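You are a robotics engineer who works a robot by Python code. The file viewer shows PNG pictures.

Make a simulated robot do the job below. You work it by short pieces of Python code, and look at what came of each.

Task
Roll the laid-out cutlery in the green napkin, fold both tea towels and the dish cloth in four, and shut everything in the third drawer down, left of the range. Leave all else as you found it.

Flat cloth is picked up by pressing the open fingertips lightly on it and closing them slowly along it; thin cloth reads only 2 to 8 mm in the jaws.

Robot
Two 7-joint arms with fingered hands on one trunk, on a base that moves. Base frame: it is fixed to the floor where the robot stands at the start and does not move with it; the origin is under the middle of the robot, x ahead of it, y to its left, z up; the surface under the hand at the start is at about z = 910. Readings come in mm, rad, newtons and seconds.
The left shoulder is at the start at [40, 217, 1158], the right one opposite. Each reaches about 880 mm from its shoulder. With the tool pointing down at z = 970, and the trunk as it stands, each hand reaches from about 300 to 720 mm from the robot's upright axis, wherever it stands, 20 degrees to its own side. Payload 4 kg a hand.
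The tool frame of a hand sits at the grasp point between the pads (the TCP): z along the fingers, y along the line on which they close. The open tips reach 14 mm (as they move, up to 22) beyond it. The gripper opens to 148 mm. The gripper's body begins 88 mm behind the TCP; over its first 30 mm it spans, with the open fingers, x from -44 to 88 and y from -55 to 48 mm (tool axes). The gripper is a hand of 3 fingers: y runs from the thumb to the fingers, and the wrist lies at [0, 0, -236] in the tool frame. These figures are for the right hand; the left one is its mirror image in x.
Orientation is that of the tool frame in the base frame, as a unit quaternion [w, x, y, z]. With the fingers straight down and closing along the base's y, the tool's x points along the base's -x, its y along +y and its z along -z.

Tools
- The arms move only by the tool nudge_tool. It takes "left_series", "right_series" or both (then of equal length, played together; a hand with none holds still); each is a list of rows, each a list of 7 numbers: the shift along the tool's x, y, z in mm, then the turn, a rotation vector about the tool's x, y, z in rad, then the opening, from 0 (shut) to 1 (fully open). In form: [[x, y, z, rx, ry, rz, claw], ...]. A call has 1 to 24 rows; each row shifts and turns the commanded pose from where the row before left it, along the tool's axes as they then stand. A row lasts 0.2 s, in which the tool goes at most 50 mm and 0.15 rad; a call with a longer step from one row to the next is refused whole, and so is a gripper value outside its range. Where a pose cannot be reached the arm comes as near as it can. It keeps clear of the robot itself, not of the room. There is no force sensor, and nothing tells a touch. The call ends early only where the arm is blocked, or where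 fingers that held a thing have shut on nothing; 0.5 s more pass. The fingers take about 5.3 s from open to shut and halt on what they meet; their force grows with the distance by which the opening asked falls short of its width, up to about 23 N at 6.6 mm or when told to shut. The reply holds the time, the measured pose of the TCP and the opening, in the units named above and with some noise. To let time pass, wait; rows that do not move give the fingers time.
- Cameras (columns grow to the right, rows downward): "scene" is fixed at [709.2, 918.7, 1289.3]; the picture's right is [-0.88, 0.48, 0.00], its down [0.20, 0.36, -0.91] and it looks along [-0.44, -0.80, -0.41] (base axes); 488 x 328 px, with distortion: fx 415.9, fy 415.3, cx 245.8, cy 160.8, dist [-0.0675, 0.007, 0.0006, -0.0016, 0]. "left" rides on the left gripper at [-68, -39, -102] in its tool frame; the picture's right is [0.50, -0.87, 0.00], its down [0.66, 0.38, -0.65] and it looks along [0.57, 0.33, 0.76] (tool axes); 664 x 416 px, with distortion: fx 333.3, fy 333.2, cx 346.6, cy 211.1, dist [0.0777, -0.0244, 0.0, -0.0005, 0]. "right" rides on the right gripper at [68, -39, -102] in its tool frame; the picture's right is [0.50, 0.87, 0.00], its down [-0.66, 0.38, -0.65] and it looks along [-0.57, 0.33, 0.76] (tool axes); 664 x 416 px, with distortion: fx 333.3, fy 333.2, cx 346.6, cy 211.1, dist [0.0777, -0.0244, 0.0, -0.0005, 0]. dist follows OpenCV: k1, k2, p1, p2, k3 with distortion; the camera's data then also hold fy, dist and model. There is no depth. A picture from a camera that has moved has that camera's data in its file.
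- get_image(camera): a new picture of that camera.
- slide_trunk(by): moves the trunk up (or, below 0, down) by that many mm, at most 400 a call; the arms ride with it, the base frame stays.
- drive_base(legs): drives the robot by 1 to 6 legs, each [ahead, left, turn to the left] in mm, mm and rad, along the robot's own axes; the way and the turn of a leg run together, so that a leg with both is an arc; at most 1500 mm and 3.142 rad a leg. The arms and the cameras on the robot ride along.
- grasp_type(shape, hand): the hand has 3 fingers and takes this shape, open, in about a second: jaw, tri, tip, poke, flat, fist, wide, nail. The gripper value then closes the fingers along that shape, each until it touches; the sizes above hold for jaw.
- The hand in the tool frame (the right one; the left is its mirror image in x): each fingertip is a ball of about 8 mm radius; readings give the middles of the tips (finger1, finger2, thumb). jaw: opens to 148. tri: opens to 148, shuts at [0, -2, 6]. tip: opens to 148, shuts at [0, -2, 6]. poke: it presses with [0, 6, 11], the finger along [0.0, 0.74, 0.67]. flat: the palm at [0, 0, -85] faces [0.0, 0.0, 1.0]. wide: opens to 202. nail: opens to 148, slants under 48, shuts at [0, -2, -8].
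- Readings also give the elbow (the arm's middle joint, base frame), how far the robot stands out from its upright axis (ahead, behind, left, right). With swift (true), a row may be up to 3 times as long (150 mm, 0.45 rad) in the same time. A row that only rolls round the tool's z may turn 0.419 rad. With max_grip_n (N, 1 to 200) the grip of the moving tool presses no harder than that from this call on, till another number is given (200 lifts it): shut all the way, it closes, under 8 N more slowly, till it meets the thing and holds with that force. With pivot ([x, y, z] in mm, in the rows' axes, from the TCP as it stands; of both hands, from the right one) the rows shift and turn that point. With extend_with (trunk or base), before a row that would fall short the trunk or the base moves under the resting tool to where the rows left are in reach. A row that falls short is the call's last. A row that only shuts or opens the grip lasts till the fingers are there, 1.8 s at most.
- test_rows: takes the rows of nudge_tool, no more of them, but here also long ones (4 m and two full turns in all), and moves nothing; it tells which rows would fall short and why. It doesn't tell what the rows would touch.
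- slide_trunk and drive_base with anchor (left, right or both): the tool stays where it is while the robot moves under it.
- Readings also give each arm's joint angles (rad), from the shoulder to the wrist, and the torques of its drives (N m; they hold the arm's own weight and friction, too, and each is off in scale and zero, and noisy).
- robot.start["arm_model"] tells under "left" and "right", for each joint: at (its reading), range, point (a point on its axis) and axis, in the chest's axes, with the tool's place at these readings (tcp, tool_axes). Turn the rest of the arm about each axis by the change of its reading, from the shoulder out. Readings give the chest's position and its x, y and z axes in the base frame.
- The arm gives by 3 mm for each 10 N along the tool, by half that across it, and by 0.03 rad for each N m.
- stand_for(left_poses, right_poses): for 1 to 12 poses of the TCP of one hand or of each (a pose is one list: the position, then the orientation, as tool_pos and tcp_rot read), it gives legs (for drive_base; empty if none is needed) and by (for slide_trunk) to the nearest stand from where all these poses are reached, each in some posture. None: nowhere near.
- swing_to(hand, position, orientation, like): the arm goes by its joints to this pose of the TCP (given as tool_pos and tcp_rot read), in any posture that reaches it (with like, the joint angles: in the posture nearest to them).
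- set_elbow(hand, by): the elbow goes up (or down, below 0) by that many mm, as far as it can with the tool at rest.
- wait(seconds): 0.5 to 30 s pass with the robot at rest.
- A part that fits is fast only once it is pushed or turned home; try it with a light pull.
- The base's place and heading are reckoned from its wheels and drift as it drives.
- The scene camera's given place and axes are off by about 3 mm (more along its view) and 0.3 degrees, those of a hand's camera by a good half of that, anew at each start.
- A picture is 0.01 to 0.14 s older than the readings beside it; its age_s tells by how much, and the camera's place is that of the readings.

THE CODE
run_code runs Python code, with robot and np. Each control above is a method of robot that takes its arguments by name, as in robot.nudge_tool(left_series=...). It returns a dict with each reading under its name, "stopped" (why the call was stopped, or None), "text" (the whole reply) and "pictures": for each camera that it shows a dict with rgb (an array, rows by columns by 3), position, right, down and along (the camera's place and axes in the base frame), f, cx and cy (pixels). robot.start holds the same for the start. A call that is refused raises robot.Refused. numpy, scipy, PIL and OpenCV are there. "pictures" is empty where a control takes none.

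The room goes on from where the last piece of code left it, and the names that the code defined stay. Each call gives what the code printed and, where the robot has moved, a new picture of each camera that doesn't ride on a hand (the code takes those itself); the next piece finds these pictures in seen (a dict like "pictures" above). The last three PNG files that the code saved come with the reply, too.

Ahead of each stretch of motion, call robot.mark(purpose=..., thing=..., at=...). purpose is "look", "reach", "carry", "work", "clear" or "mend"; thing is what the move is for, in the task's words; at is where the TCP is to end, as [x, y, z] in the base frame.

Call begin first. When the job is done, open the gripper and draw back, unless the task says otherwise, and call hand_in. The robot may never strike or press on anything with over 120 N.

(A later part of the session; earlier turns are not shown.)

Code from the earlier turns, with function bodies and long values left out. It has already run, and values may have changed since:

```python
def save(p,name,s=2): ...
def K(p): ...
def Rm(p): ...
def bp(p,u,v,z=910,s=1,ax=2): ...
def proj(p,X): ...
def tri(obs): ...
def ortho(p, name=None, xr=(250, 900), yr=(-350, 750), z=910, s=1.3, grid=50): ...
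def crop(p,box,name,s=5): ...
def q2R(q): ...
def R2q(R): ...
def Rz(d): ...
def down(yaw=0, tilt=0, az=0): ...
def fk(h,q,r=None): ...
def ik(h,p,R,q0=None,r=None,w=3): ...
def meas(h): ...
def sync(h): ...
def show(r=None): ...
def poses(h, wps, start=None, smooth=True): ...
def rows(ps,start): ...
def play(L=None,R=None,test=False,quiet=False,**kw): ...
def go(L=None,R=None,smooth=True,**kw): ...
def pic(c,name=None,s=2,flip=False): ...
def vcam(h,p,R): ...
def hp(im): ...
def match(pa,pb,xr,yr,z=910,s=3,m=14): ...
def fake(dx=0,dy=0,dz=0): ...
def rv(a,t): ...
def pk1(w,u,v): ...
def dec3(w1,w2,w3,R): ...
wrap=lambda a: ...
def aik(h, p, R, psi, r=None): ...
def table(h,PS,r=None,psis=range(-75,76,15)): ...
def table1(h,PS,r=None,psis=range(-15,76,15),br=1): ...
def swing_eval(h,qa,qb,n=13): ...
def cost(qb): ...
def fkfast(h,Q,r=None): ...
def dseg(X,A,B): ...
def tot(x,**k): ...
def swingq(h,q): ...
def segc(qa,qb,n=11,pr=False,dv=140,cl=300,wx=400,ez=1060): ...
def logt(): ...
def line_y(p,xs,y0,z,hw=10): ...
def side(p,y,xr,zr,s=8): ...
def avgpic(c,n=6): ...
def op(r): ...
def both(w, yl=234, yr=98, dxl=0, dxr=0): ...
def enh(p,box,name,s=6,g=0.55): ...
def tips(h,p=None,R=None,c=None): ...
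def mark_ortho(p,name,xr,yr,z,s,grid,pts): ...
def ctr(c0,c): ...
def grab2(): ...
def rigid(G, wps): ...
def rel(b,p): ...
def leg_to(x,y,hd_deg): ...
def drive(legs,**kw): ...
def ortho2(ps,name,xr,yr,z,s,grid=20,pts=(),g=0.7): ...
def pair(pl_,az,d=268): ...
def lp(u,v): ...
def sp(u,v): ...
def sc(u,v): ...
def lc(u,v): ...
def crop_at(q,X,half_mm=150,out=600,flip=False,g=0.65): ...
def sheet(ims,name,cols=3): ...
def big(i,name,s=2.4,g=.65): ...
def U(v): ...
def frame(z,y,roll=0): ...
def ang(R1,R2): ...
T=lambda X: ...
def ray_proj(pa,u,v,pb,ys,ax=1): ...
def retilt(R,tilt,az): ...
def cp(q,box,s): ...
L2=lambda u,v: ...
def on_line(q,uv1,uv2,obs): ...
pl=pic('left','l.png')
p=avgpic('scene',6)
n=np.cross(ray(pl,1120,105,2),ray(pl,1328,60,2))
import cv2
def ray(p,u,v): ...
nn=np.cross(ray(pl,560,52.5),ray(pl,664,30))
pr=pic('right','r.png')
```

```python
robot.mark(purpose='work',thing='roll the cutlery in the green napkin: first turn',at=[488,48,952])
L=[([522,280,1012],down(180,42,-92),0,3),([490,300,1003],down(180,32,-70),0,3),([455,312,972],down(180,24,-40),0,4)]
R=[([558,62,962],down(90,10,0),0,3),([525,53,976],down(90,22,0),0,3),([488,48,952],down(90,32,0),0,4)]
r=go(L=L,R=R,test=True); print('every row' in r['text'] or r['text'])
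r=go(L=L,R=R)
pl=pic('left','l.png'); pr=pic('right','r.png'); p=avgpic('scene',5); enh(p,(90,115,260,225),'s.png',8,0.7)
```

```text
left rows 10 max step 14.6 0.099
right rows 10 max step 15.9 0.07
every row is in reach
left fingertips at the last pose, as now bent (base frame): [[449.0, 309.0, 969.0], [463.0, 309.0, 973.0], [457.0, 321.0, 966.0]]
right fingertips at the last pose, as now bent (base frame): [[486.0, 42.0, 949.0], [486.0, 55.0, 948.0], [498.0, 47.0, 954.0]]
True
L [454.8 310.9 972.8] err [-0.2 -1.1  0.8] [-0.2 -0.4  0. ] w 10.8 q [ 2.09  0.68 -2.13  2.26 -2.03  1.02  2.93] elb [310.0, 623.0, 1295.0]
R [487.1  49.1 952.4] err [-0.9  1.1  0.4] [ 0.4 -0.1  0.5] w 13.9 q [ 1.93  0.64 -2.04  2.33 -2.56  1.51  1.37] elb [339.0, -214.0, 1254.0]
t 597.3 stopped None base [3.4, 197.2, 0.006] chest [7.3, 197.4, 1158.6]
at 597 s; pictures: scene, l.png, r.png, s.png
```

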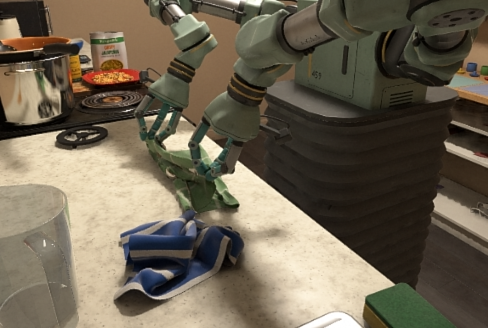

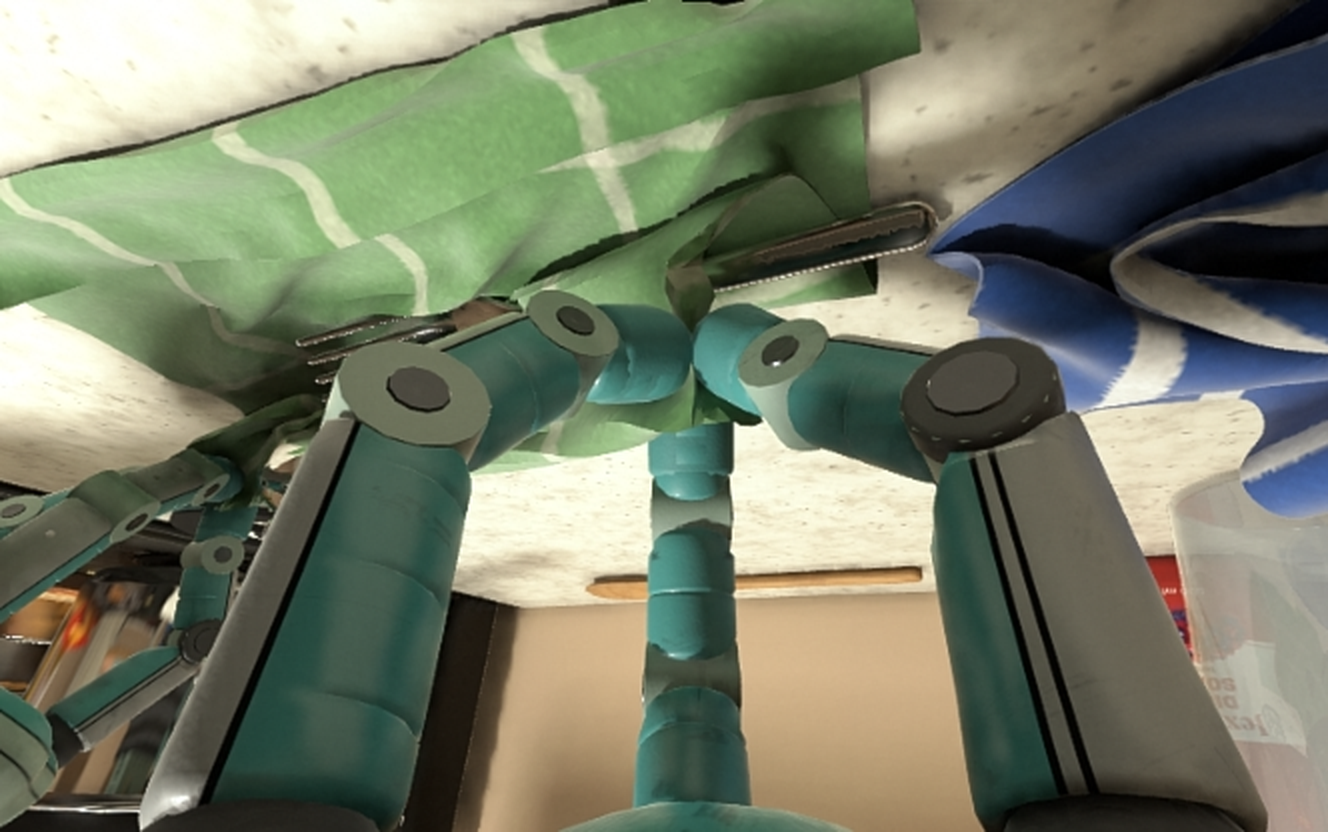

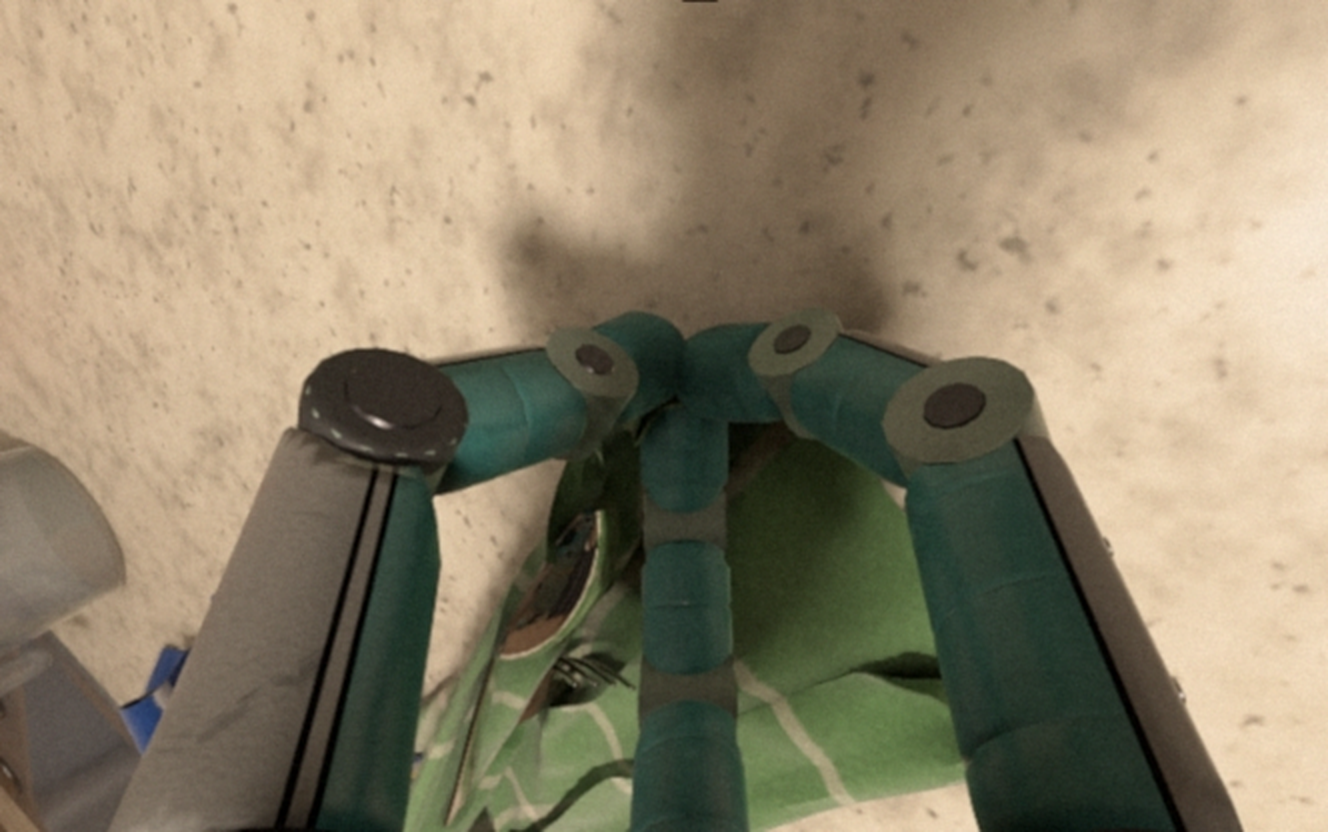

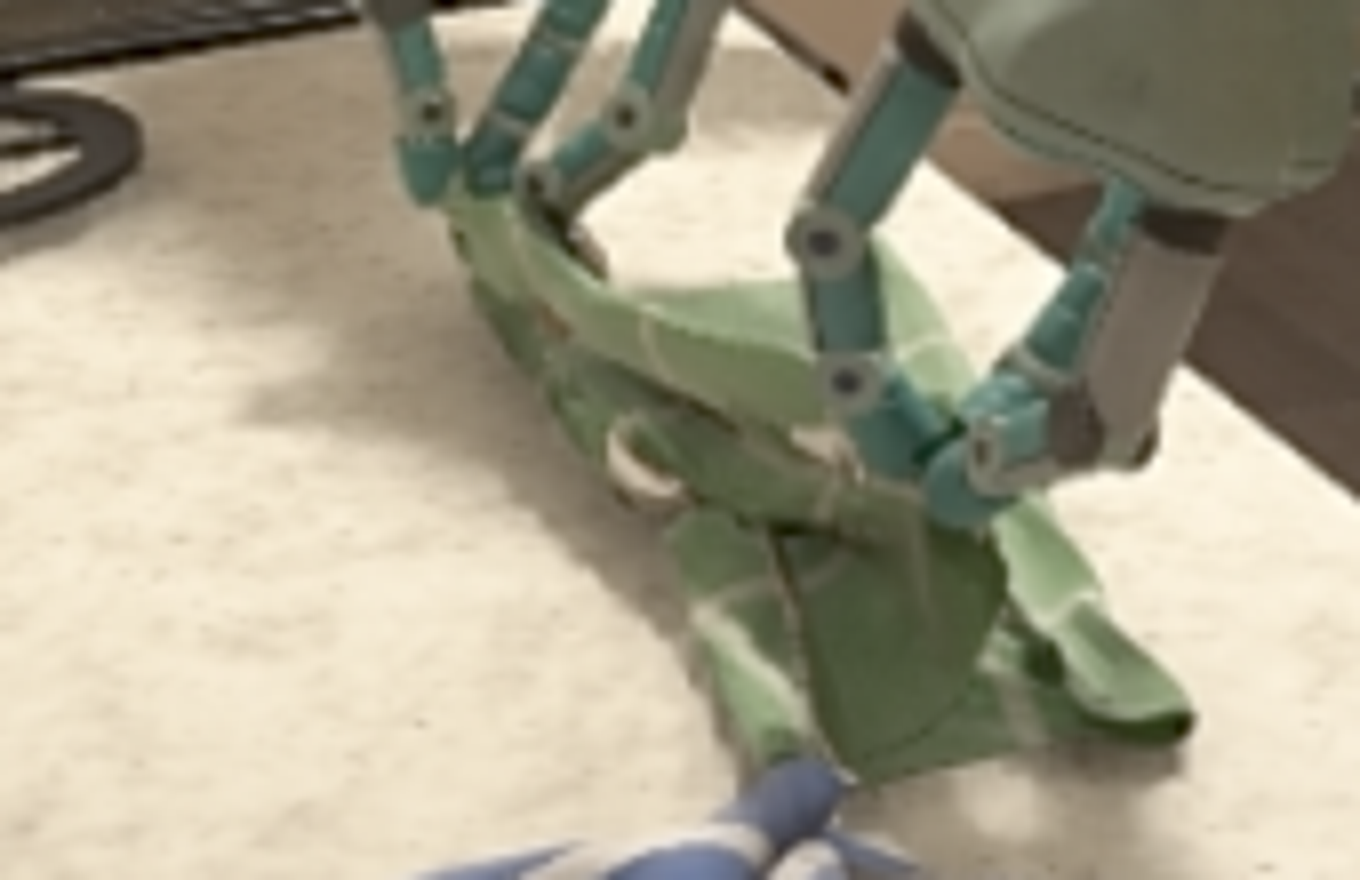

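```python
ortho2([pl],'o.png',(350,580),(30,400),918,3.5,grid=20)
print('handle end',[bp(pl,935,225,z,2).round(0) for z in (915,925,935)],'handle in',[bp(pl,712,275,z,2).round(0) for z in (915,925,935)])
print('tines',tri([(pl,297,345,2),(pr,630,685,2)]))
sc=cp(p,(90,115),8)
print('spoon tip', tri([(pr,598,512,2),sc(545,225)]), 'bowl root',tri([(pr,505,655,2),sc(600,275)]))
print('metal side',[bp(p,90+640/8,115+470/8,z).round(0) for z in (915,925,935)])
print('metal top',[bp(p,90+830/8,115+445/8,z).round(0) for z in (935,945,955)])
```

```text
handle end [array([500., 350., 915.]), array([488., 352., 925.]), array([477., 354., 935.])] handle in [array([492., 291., 915.]), array([481., 298., 925.]), array([470., 304., 935.])]
tines (array([451.3 , 162.39, 928.84]), [0.5, 0.5])
spoon tip (array([479.63,  94.94, 952.89]), [7.4, 7.4]) bowl root (array([479.  , 151.21, 958.87]), [3.9, 3.9])
metal side [array([477., 179., 915.]), array([483., 199., 925.]), array([489., 219., 935.])]
metal top [array([444., 228., 935.]), array([451., 248., 945.]), array([459., 267., 955.])]
at 597 s; pictures: o.png
```

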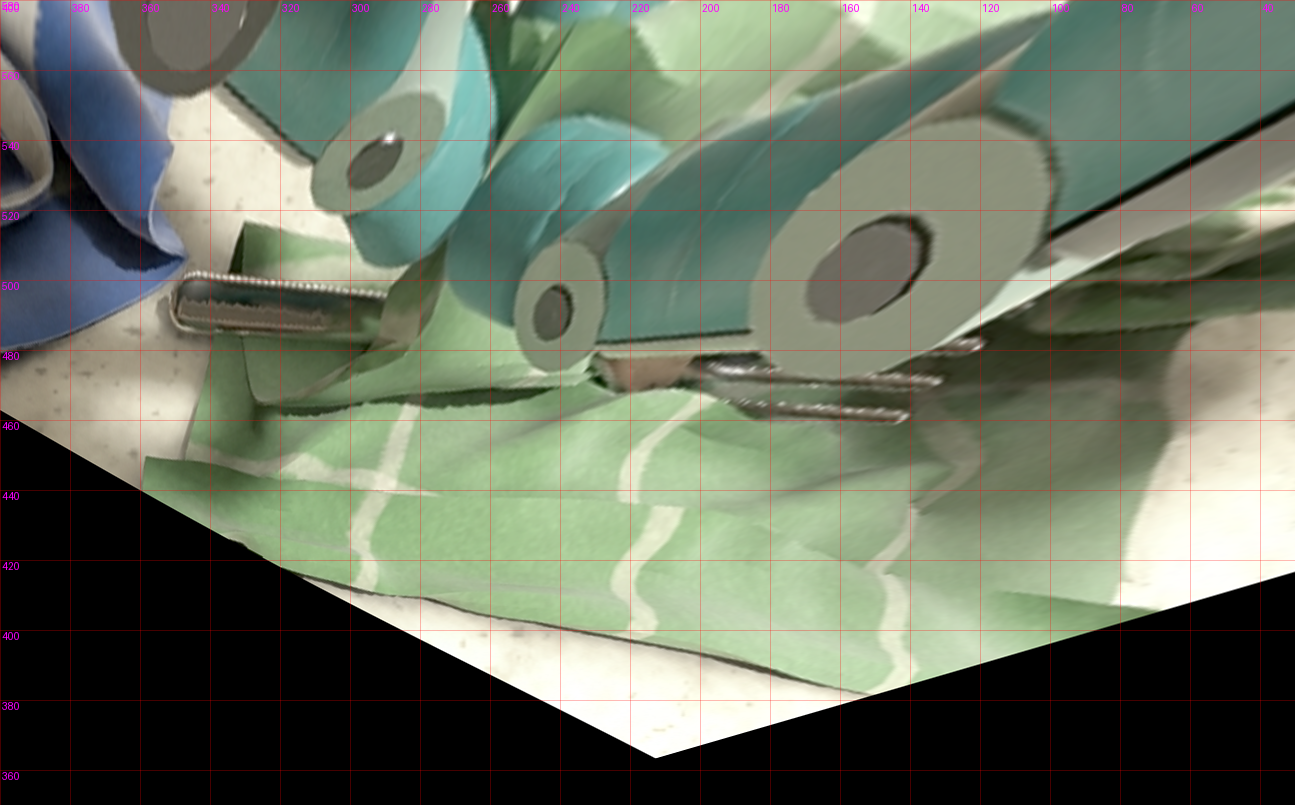

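```python
L=[([460,312,938],down(172,20,-40),0,4)]
R=[([497,49,931],down(90,36,0),0,4)]
r=go(L=L,R=R)
pl=pic('left','l.png'); pr=pic('right','r.png'); p=avgpic('scene',5); enh(p,(90,115,260,225),'s.png',8,0.7)
```

```text
L [459.5 311.6 939.7] err [-0.5 -0.4  1.7] [ 0.1 -0.2 -0.1] w 10.6 q [ 1.97  0.65 -2.07  2.2  -2.05  1.11  2.71] elb [329.0, 616.0, 1263.0]
R [495.9  50.2 931.9] err [-1.1  1.2  0.9] [ 0.4 -0.1  0.2] w 13.7 q [ 1.87  0.62 -2.08  2.33 -2.74  1.54  1.45] elb [347.0, -208.0, 1236.0]
t 598.7 stopped None base [3.4, 197.2, 0.006] chest [7.3, 197.5, 1157.5]
at 599 s; pictures: scene, l.png, r.png, s.png
```

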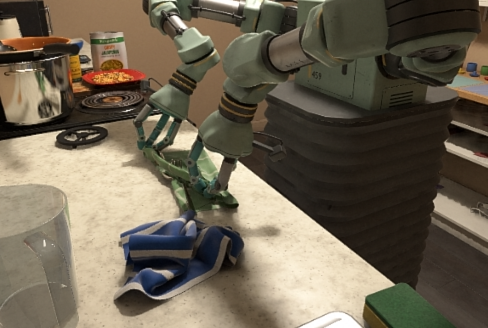

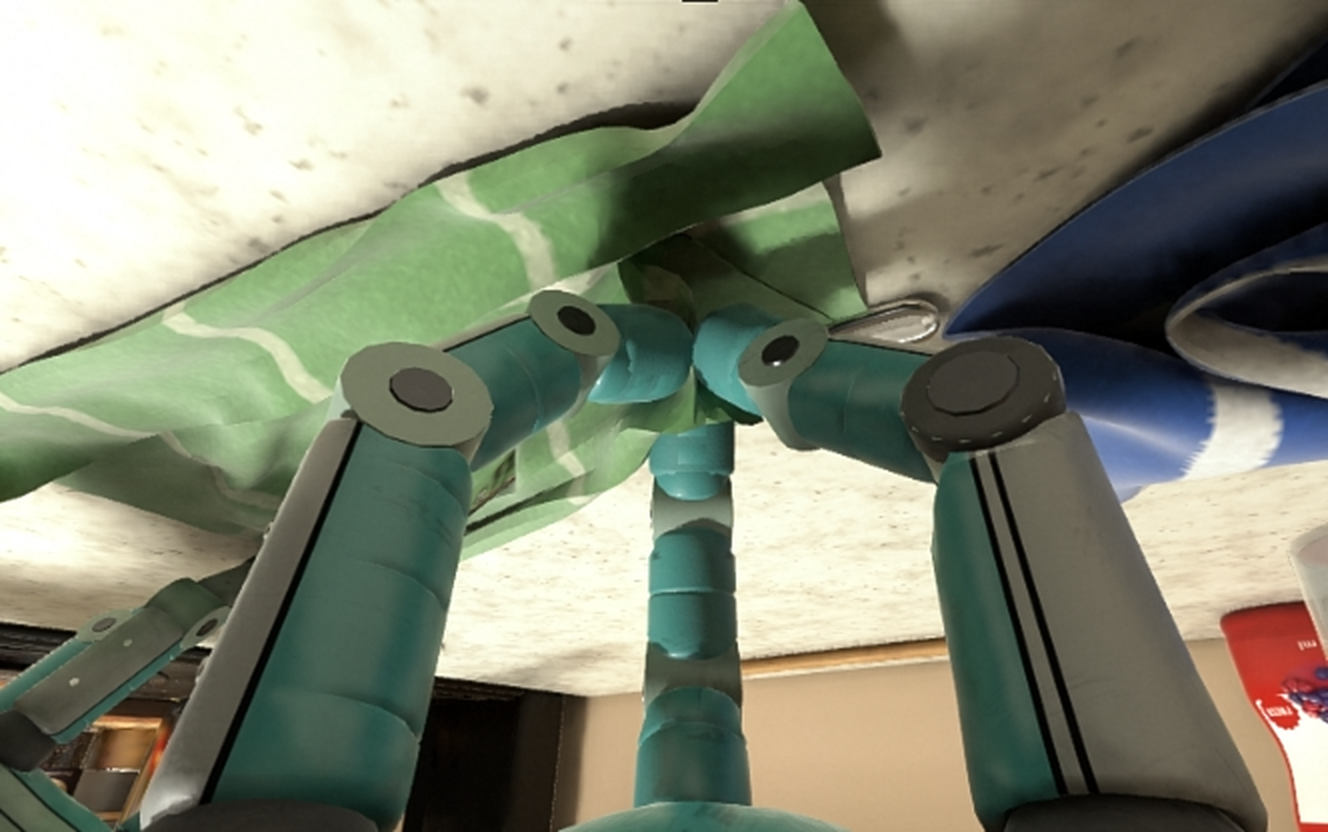

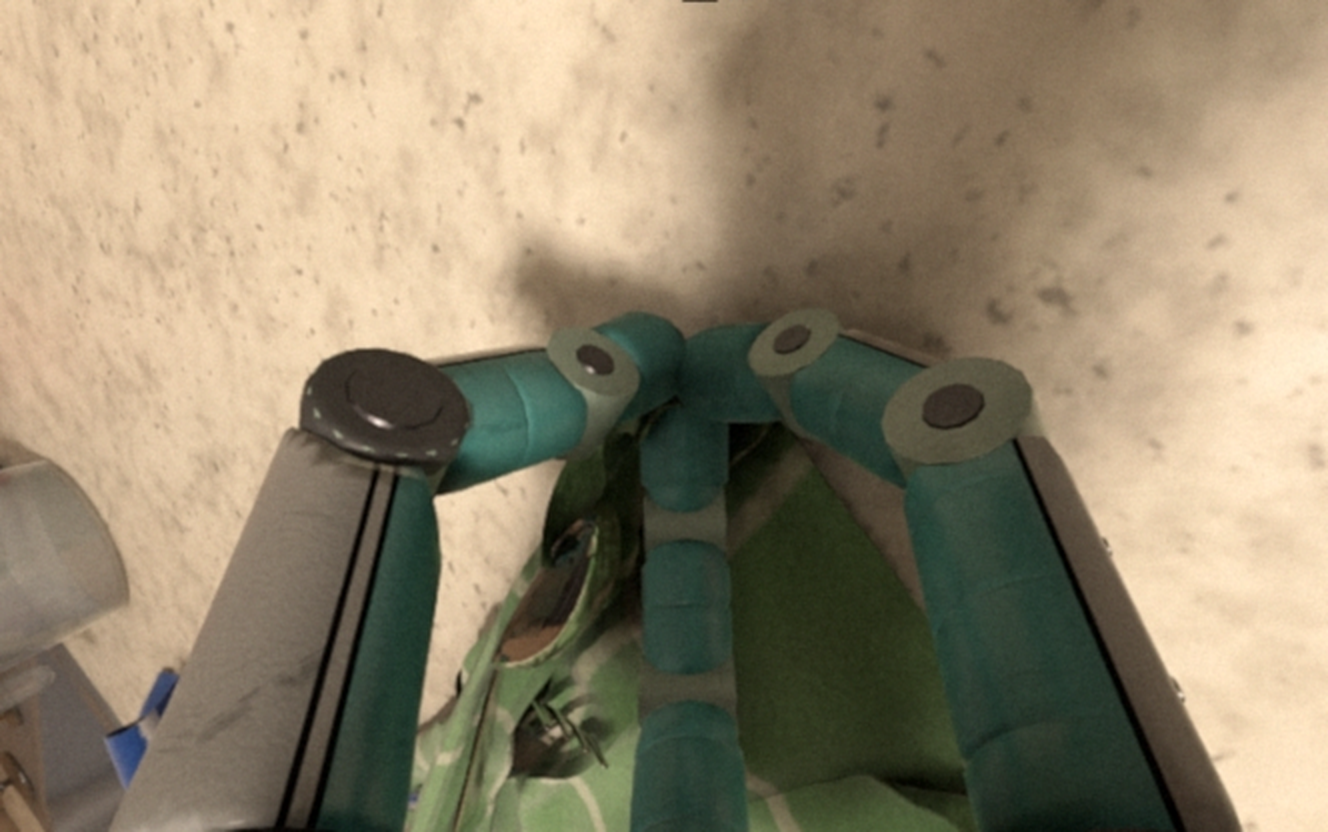

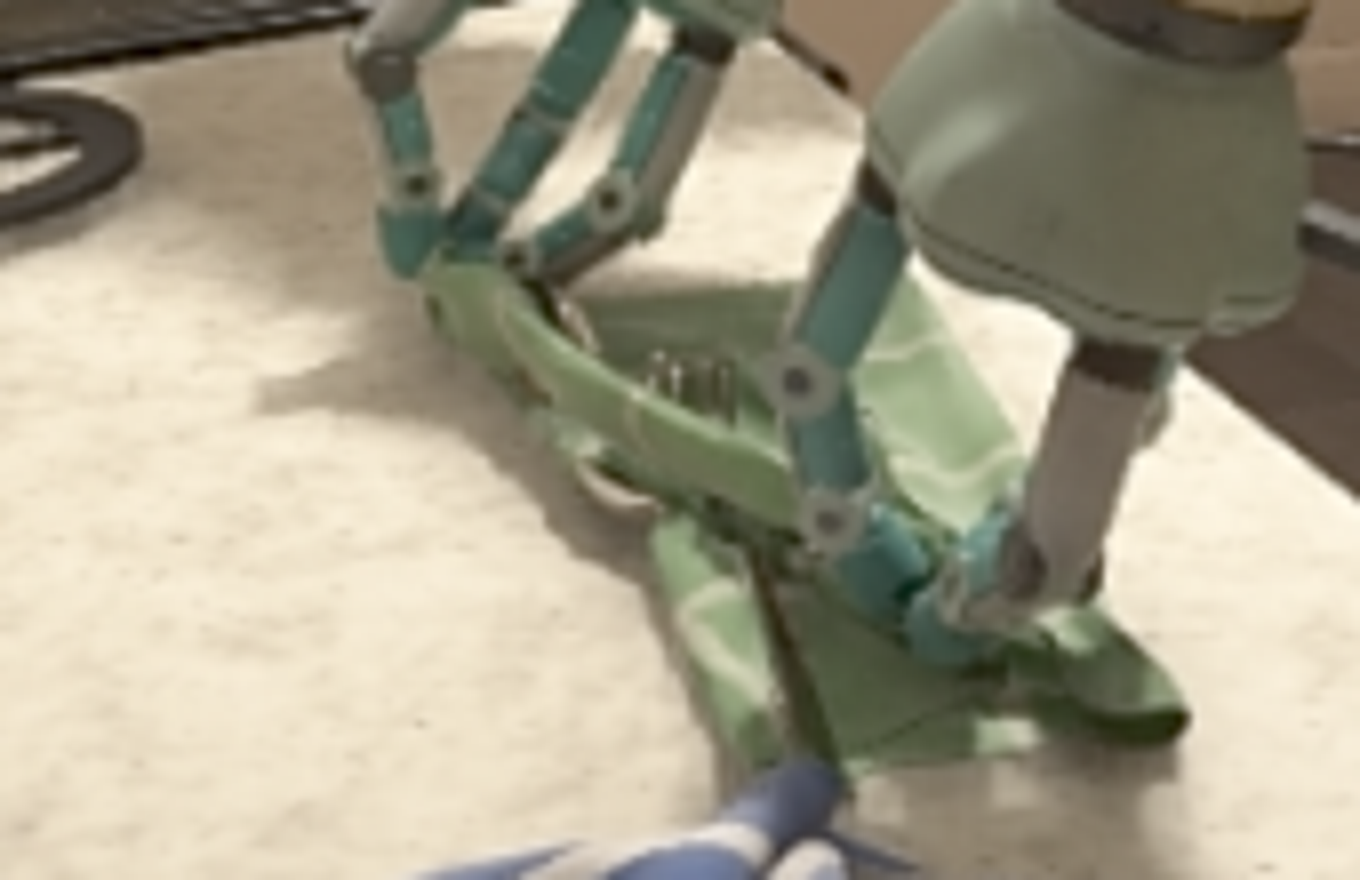

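```python
robot.mark(purpose='mend',thing='green napkin: stack the cutlery closer',at=[548,36,980])
L=[([492,306,985],down(174,22,-50),0,3),([535,299,1010],down(178,26,-70),0,3)]
R=[([520,43,965],down(90,26,0),0,3),([548,36,980],down(90,18,0),0,3)]
r=go(L=L,R=R)
pl=pic('left','l.png'); pr=pic('right','r.png'); p=avgpic('scene',5); enh(p,(90,115,260,225),'s.png',8,0.7)
```

```text
L [ 534.8  298.7 1009.5] err [-0.2 -0.3 -0.5] [ 0.6 -0.   0.1] w 10.3 q [ 1.93  0.67 -1.89  1.78 -1.55  1.16  2.24] elb [330.0, 618.0, 1257.0]
R [547.6  36.2 979.8] err [-0.4  0.2 -0.2] [ 0.1 -0.2  0.1] w 13.4 q [ 1.97  0.61 -1.98  1.89 -2.03  1.42  0.87] elb [339.0, -204.0, 1271.0]
t 600.7 stopped None base [3.4, 197.2, 0.006] chest [8.3, 197.5, 1157.6]
at 601 s; pictures: scene, l.png, r.png, s.png
```

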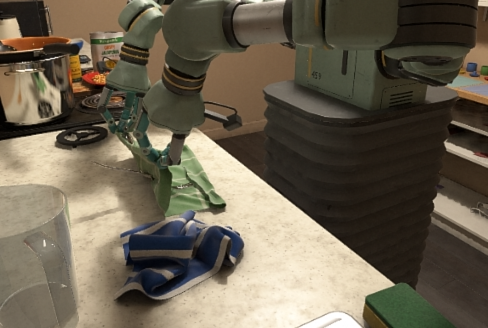

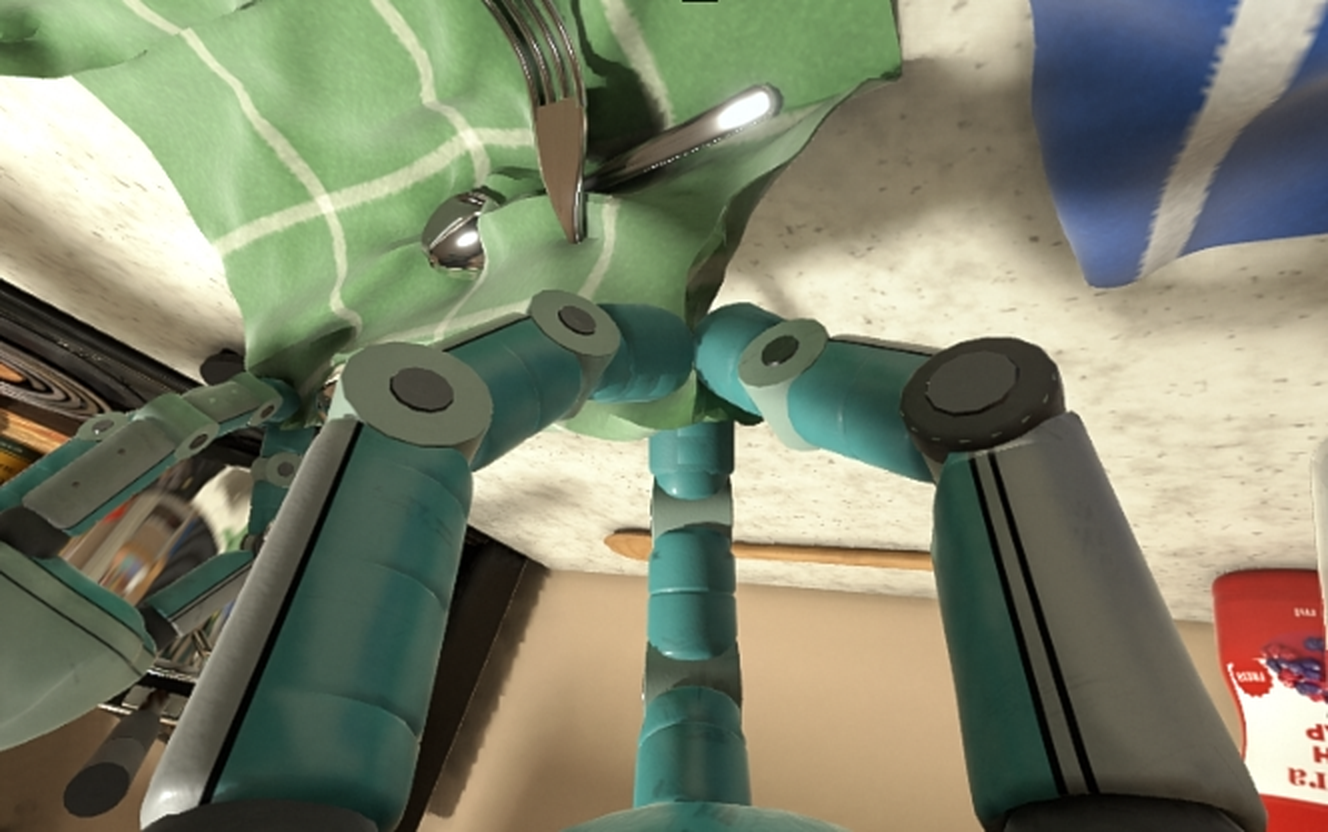

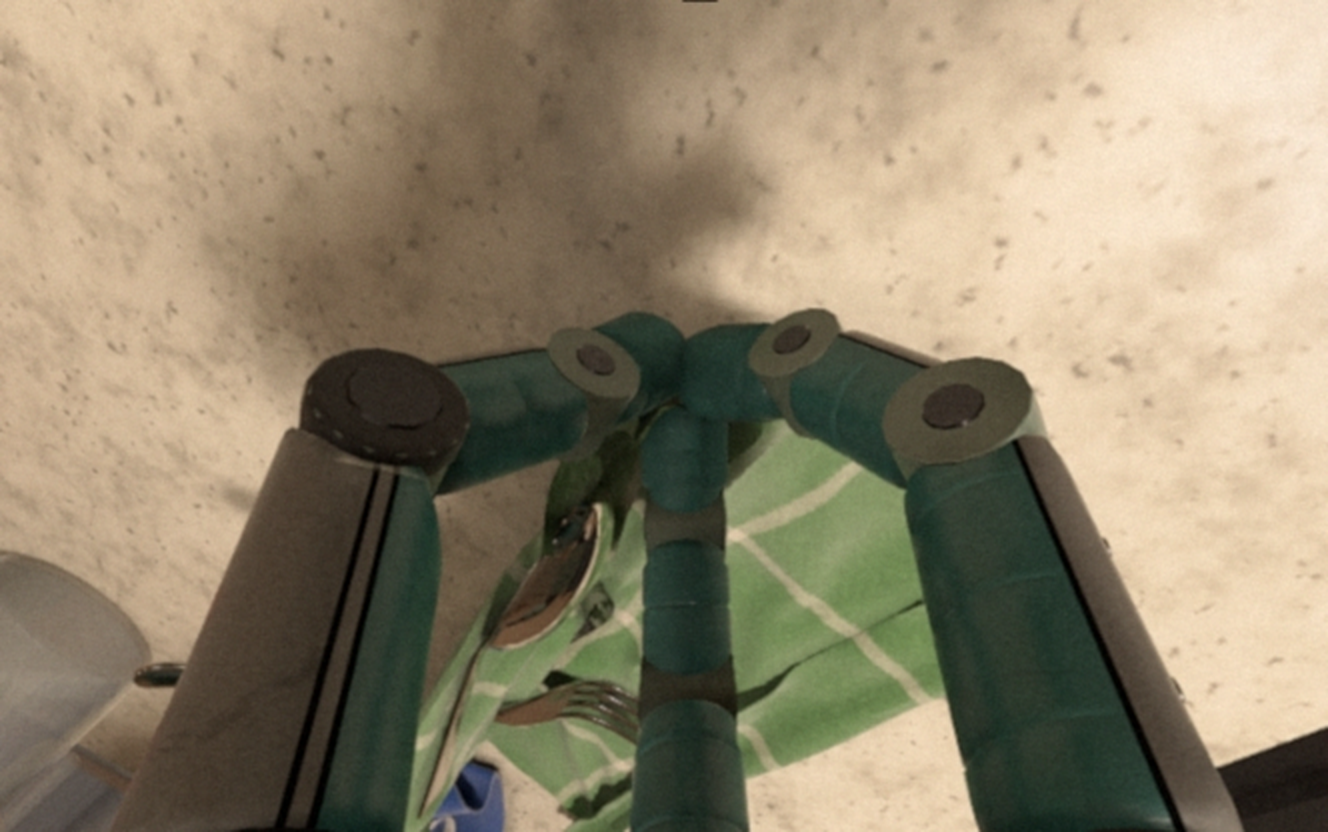

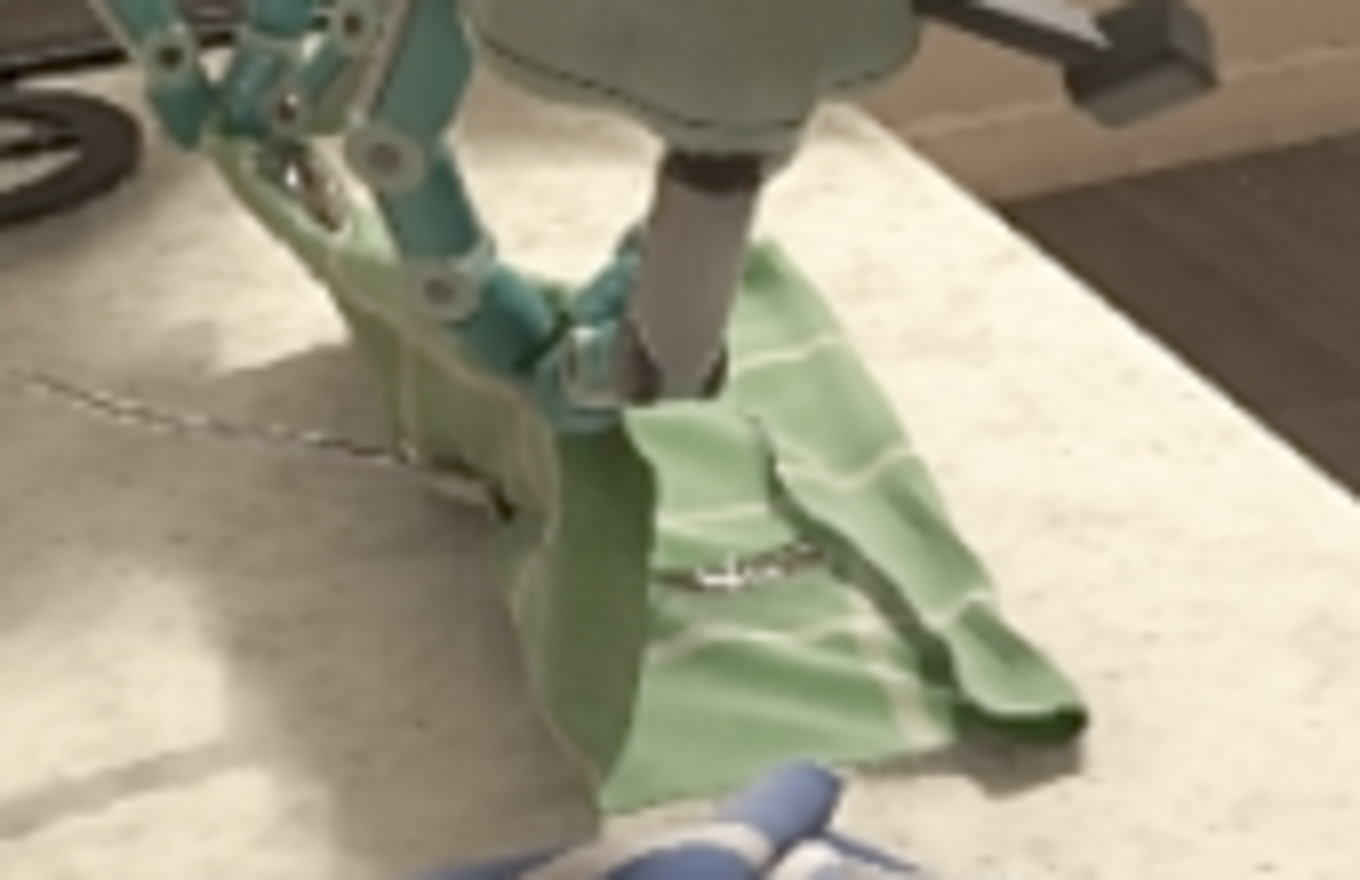

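```python
sc=cp(p,(90,115),8)
print('hole',tri([(pl,578,240,2),(pr,497,718,2)]))
print('root',tri([(pl,560,100,2),(pr,562,705,2)]))
print('handle end',tri([(pr,138,675,2),sc(10,372)]))
print('teaspoon bowl',tri([(pl,455,240,2),(pr,595,610,2)]))
print('teaspoon end',[bp(pl,778,95,z,2).round(0) for z in (920,930,940)])
print('tines',[bp(p,90+830/8,115+548/8,z).round(0) for z in (935,945,955)])
enh(pl,(190,0,420,160),'a.png',6,0.6)
```

```text
hole (array([532.68, 236.63, 950.18]), [2.8, 2.8])
root (array([508.72, 243.39, 926.42]), [0.7, 0.7])
handle end (array([631.93, 229.18, 997.79]), [1.7, 1.7])
teaspoon bowl (array([527.66, 170.54, 933.48]), [2.8, 2.8])
teaspoon end [array([536., 296., 920.]), array([531., 301., 930.]), array([525., 306., 940.])]
tines [array([465., 279., 935.]), array([471., 297., 945.]), array([478., 315., 955.])]
at 601 s; pictures: a.png
```

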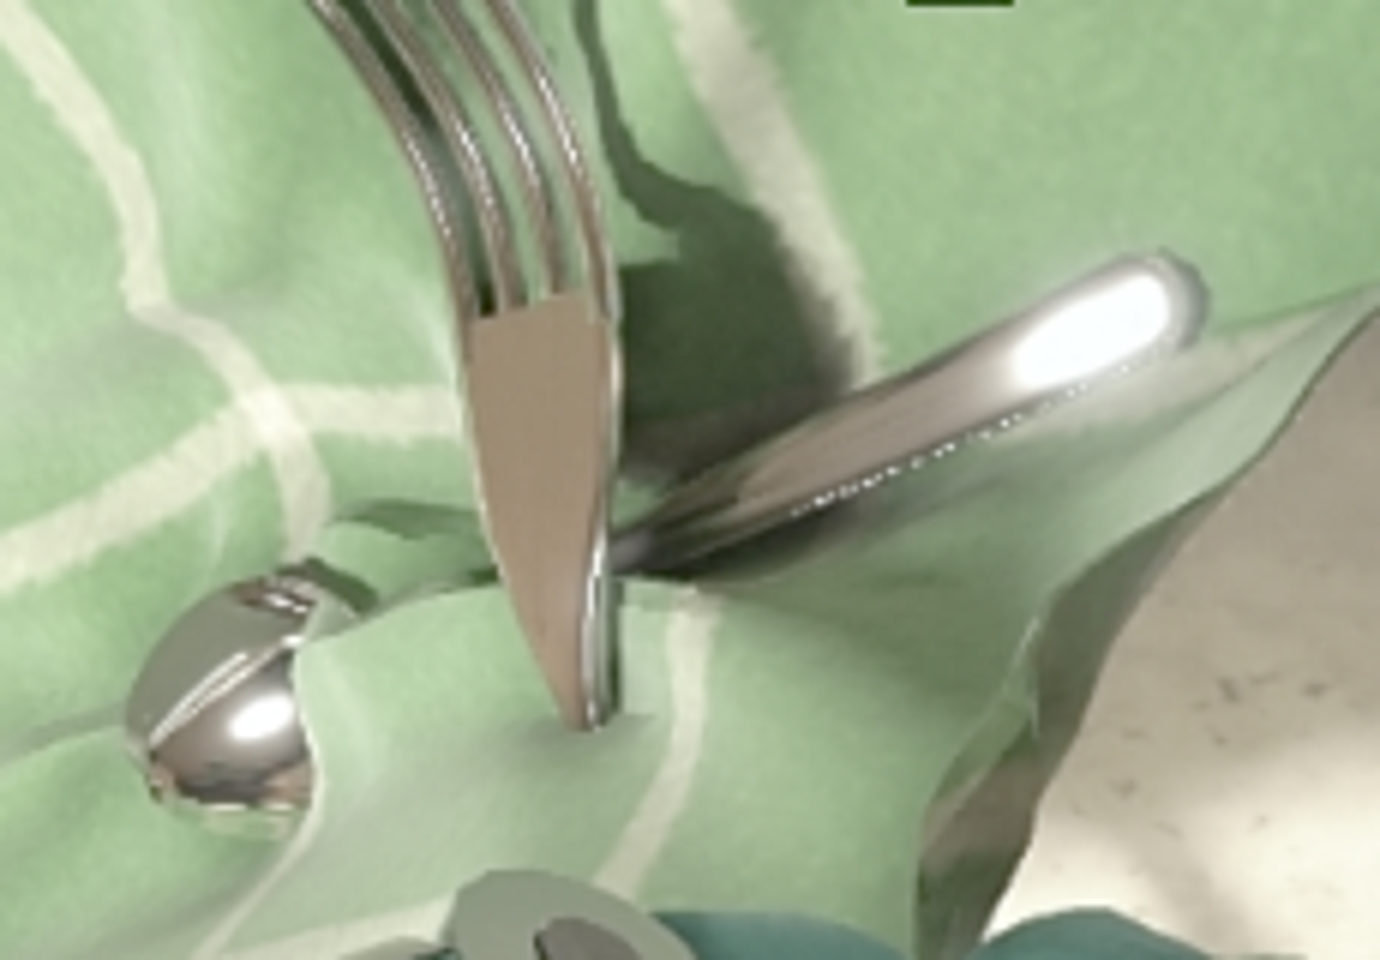

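```python
L=[([500,275,1008],down(178,30,-80),0,3),([478,280,975],down(174,26,-70),0,3)]
R=[([556,44,962],down(90,16,0),0,3),([553,46,940],down(90,18,0),0,3)]
r=go(L=L,R=R)
pl=pic('left','l.png'); pr=pic('right','r.png'); p=avgpic('scene',5); enh(p,(80,115,250,225),'s.png',8,0.7)
```

```text
L [477.6 280.8 975.5] err [-0.4  0.8  0.5] [ 0.  -0.1 -0.1] w 10.3 q [ 1.92  0.69 -1.93  2.03 -1.69  1.03  2.46] elb [325.1, 627.0, 1249.0]
R [552.9  45.4 939.6] err [-0.1 -0.6 -0.4] [ 0.2  0.1 -0.1] w 13.4 q [ 1.89  0.58 -2.    1.87 -2.09  1.38  0.93] elb [353.0, -194.0, 1246.0]
t 603.2 stopped None base [3.4, 197.2, 0.006] chest [7.7, 197.8, 1156.9]
at 603 s; pictures: scene, l.png, r.png, s.png
```

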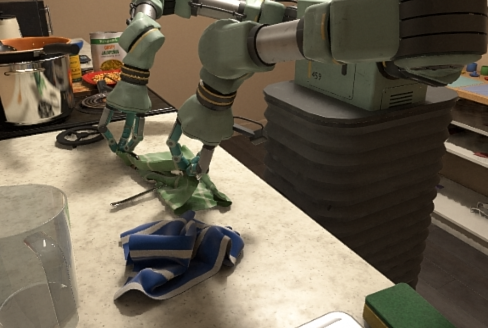

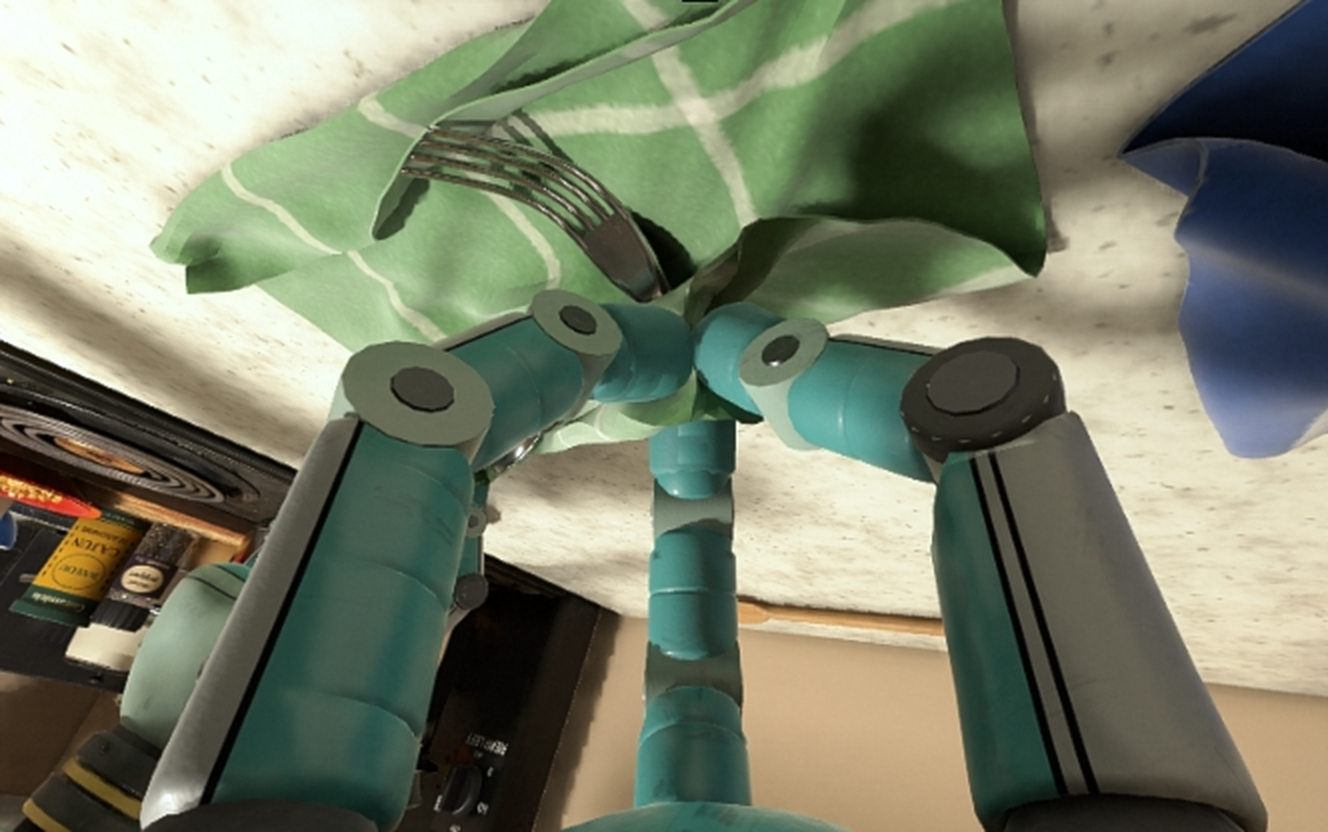

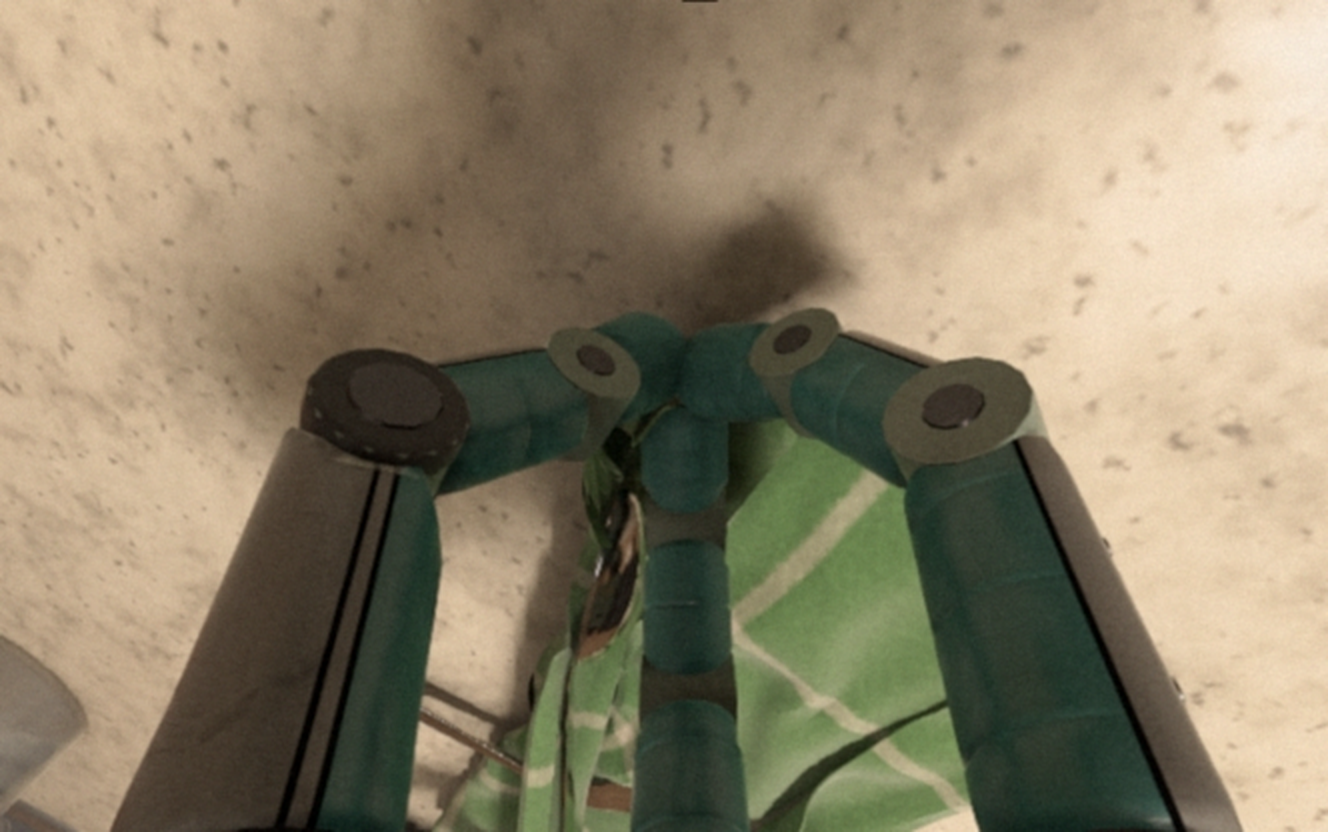

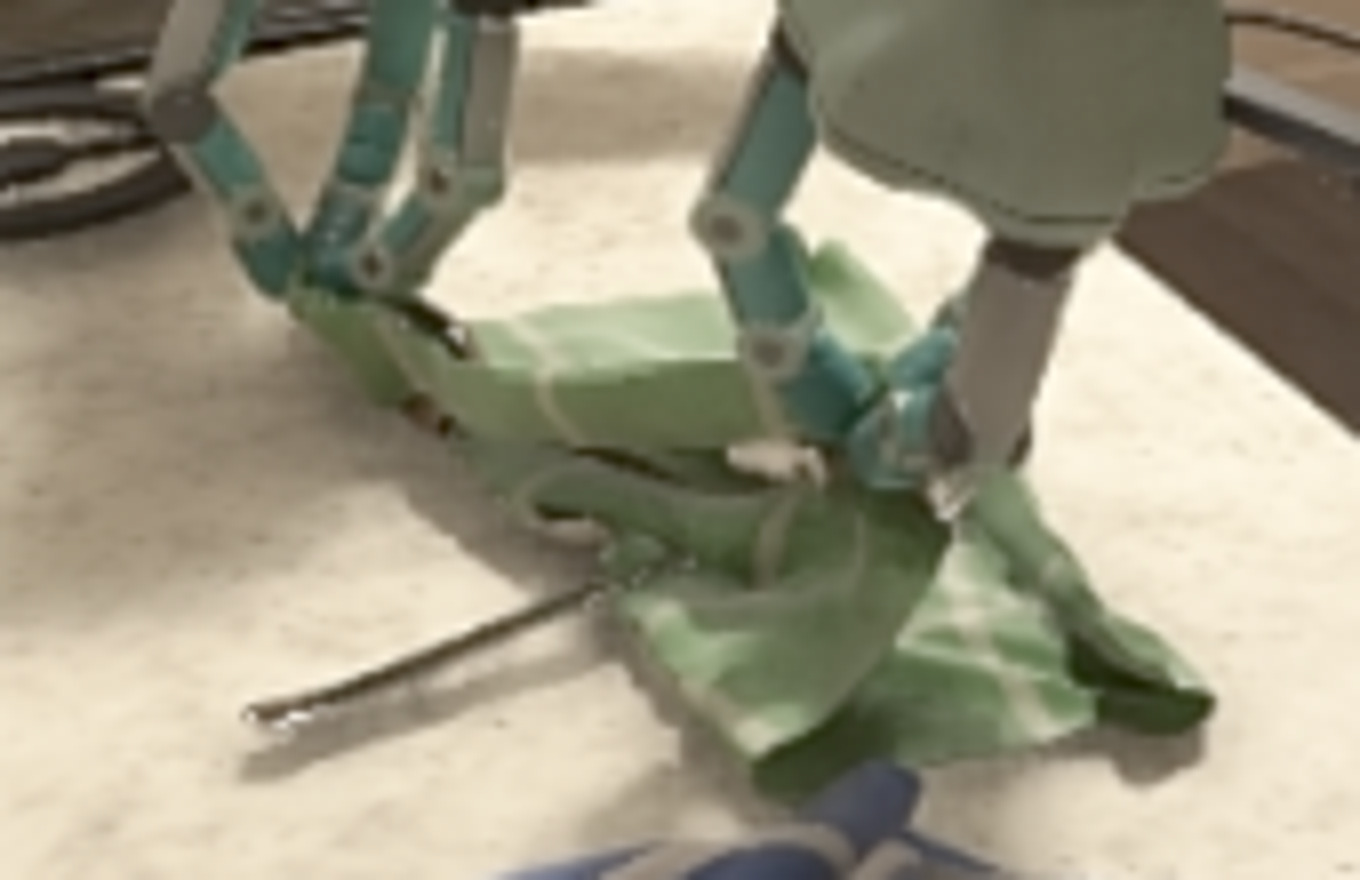

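```python
sc=cp(p,(80,115),8)
print('handle end',[bp(p,80+250/8,115+715/8,z).round(0) for z in (915,922,930)],'neck',[bp(p,80+610/8,115+585/8,z).round(0) for z in (922,930,938)])
print('pr handle',[bp(pr,420,714,z,2).round(0) for z in (922,930,938)],[bp(pr,518,768,z,2).round(0) for z in (922,930,938)])
robot.mark(purpose='mend',thing='fork of the laid-out cutlery: swing it into line',at=[605,250,975])
L=[([492,297,944],down(170,16,-70),0,3),(None,None,0.2,1),([500,297,985],down(160,12,-70),0.3,2),([600,258,980],down(20,5,0),0.36,10)]
r=go(L=L,test=True,swift=True); print('every row' in r['text'] or r['text'])
r=go(L=L,swift=True)
pl=avgpic('left',3); save(pl,'l.png',2); pr=pic('right','r.png'); p=avgpic('scene',5); enh(p,(80,115,250,225),'s.png',8,0.7)
```

```text
handle end [array([610., 246., 915.]), array([612., 259., 922.]), array([614., 273., 930.])] neck [array([524., 239., 922.]), array([528., 254., 930.]), array([532., 268., 938.])]
pr handle [array([561., 246., 922.]), array([561., 229., 930.]), array([561., 212., 938.])] [array([519., 242., 922.]), array([522., 225., 930.]), array([524., 209., 938.])]
left rows 16 max step 21.2 0.246
every row is in reach
left fingertips at the last pose, as now bent (base frame): [[606.0, 265.0, 978.0], [591.0, 261.0, 977.0], [604.0, 250.0, 977.0]]
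True
L [600.4 259.2 980.9] err [0.4 1.2 0.9] [0.2 0.1 0.2] w 52.8 q [ 1.94  0.19 -2.07  1.25 -1.58  1.49 -0.73] elb [385.0, 457.0, 1277.0]
R [553.1  44.3 939.5] err [ 0.1 -1.7 -0.5] [ 0.2  0.1 -0.1] w 13.4 q [ 1.89  0.58 -2.    1.87 -2.09  1.38  0.93] elb [353.0, -194.0, 1246.0]
t 608.3 stopped None base [3.4, 197.2, 0.006] chest [8.3, 196.8, 1157.3]
at 609 s; pictures: scene, l.png, r.png, s.png
```

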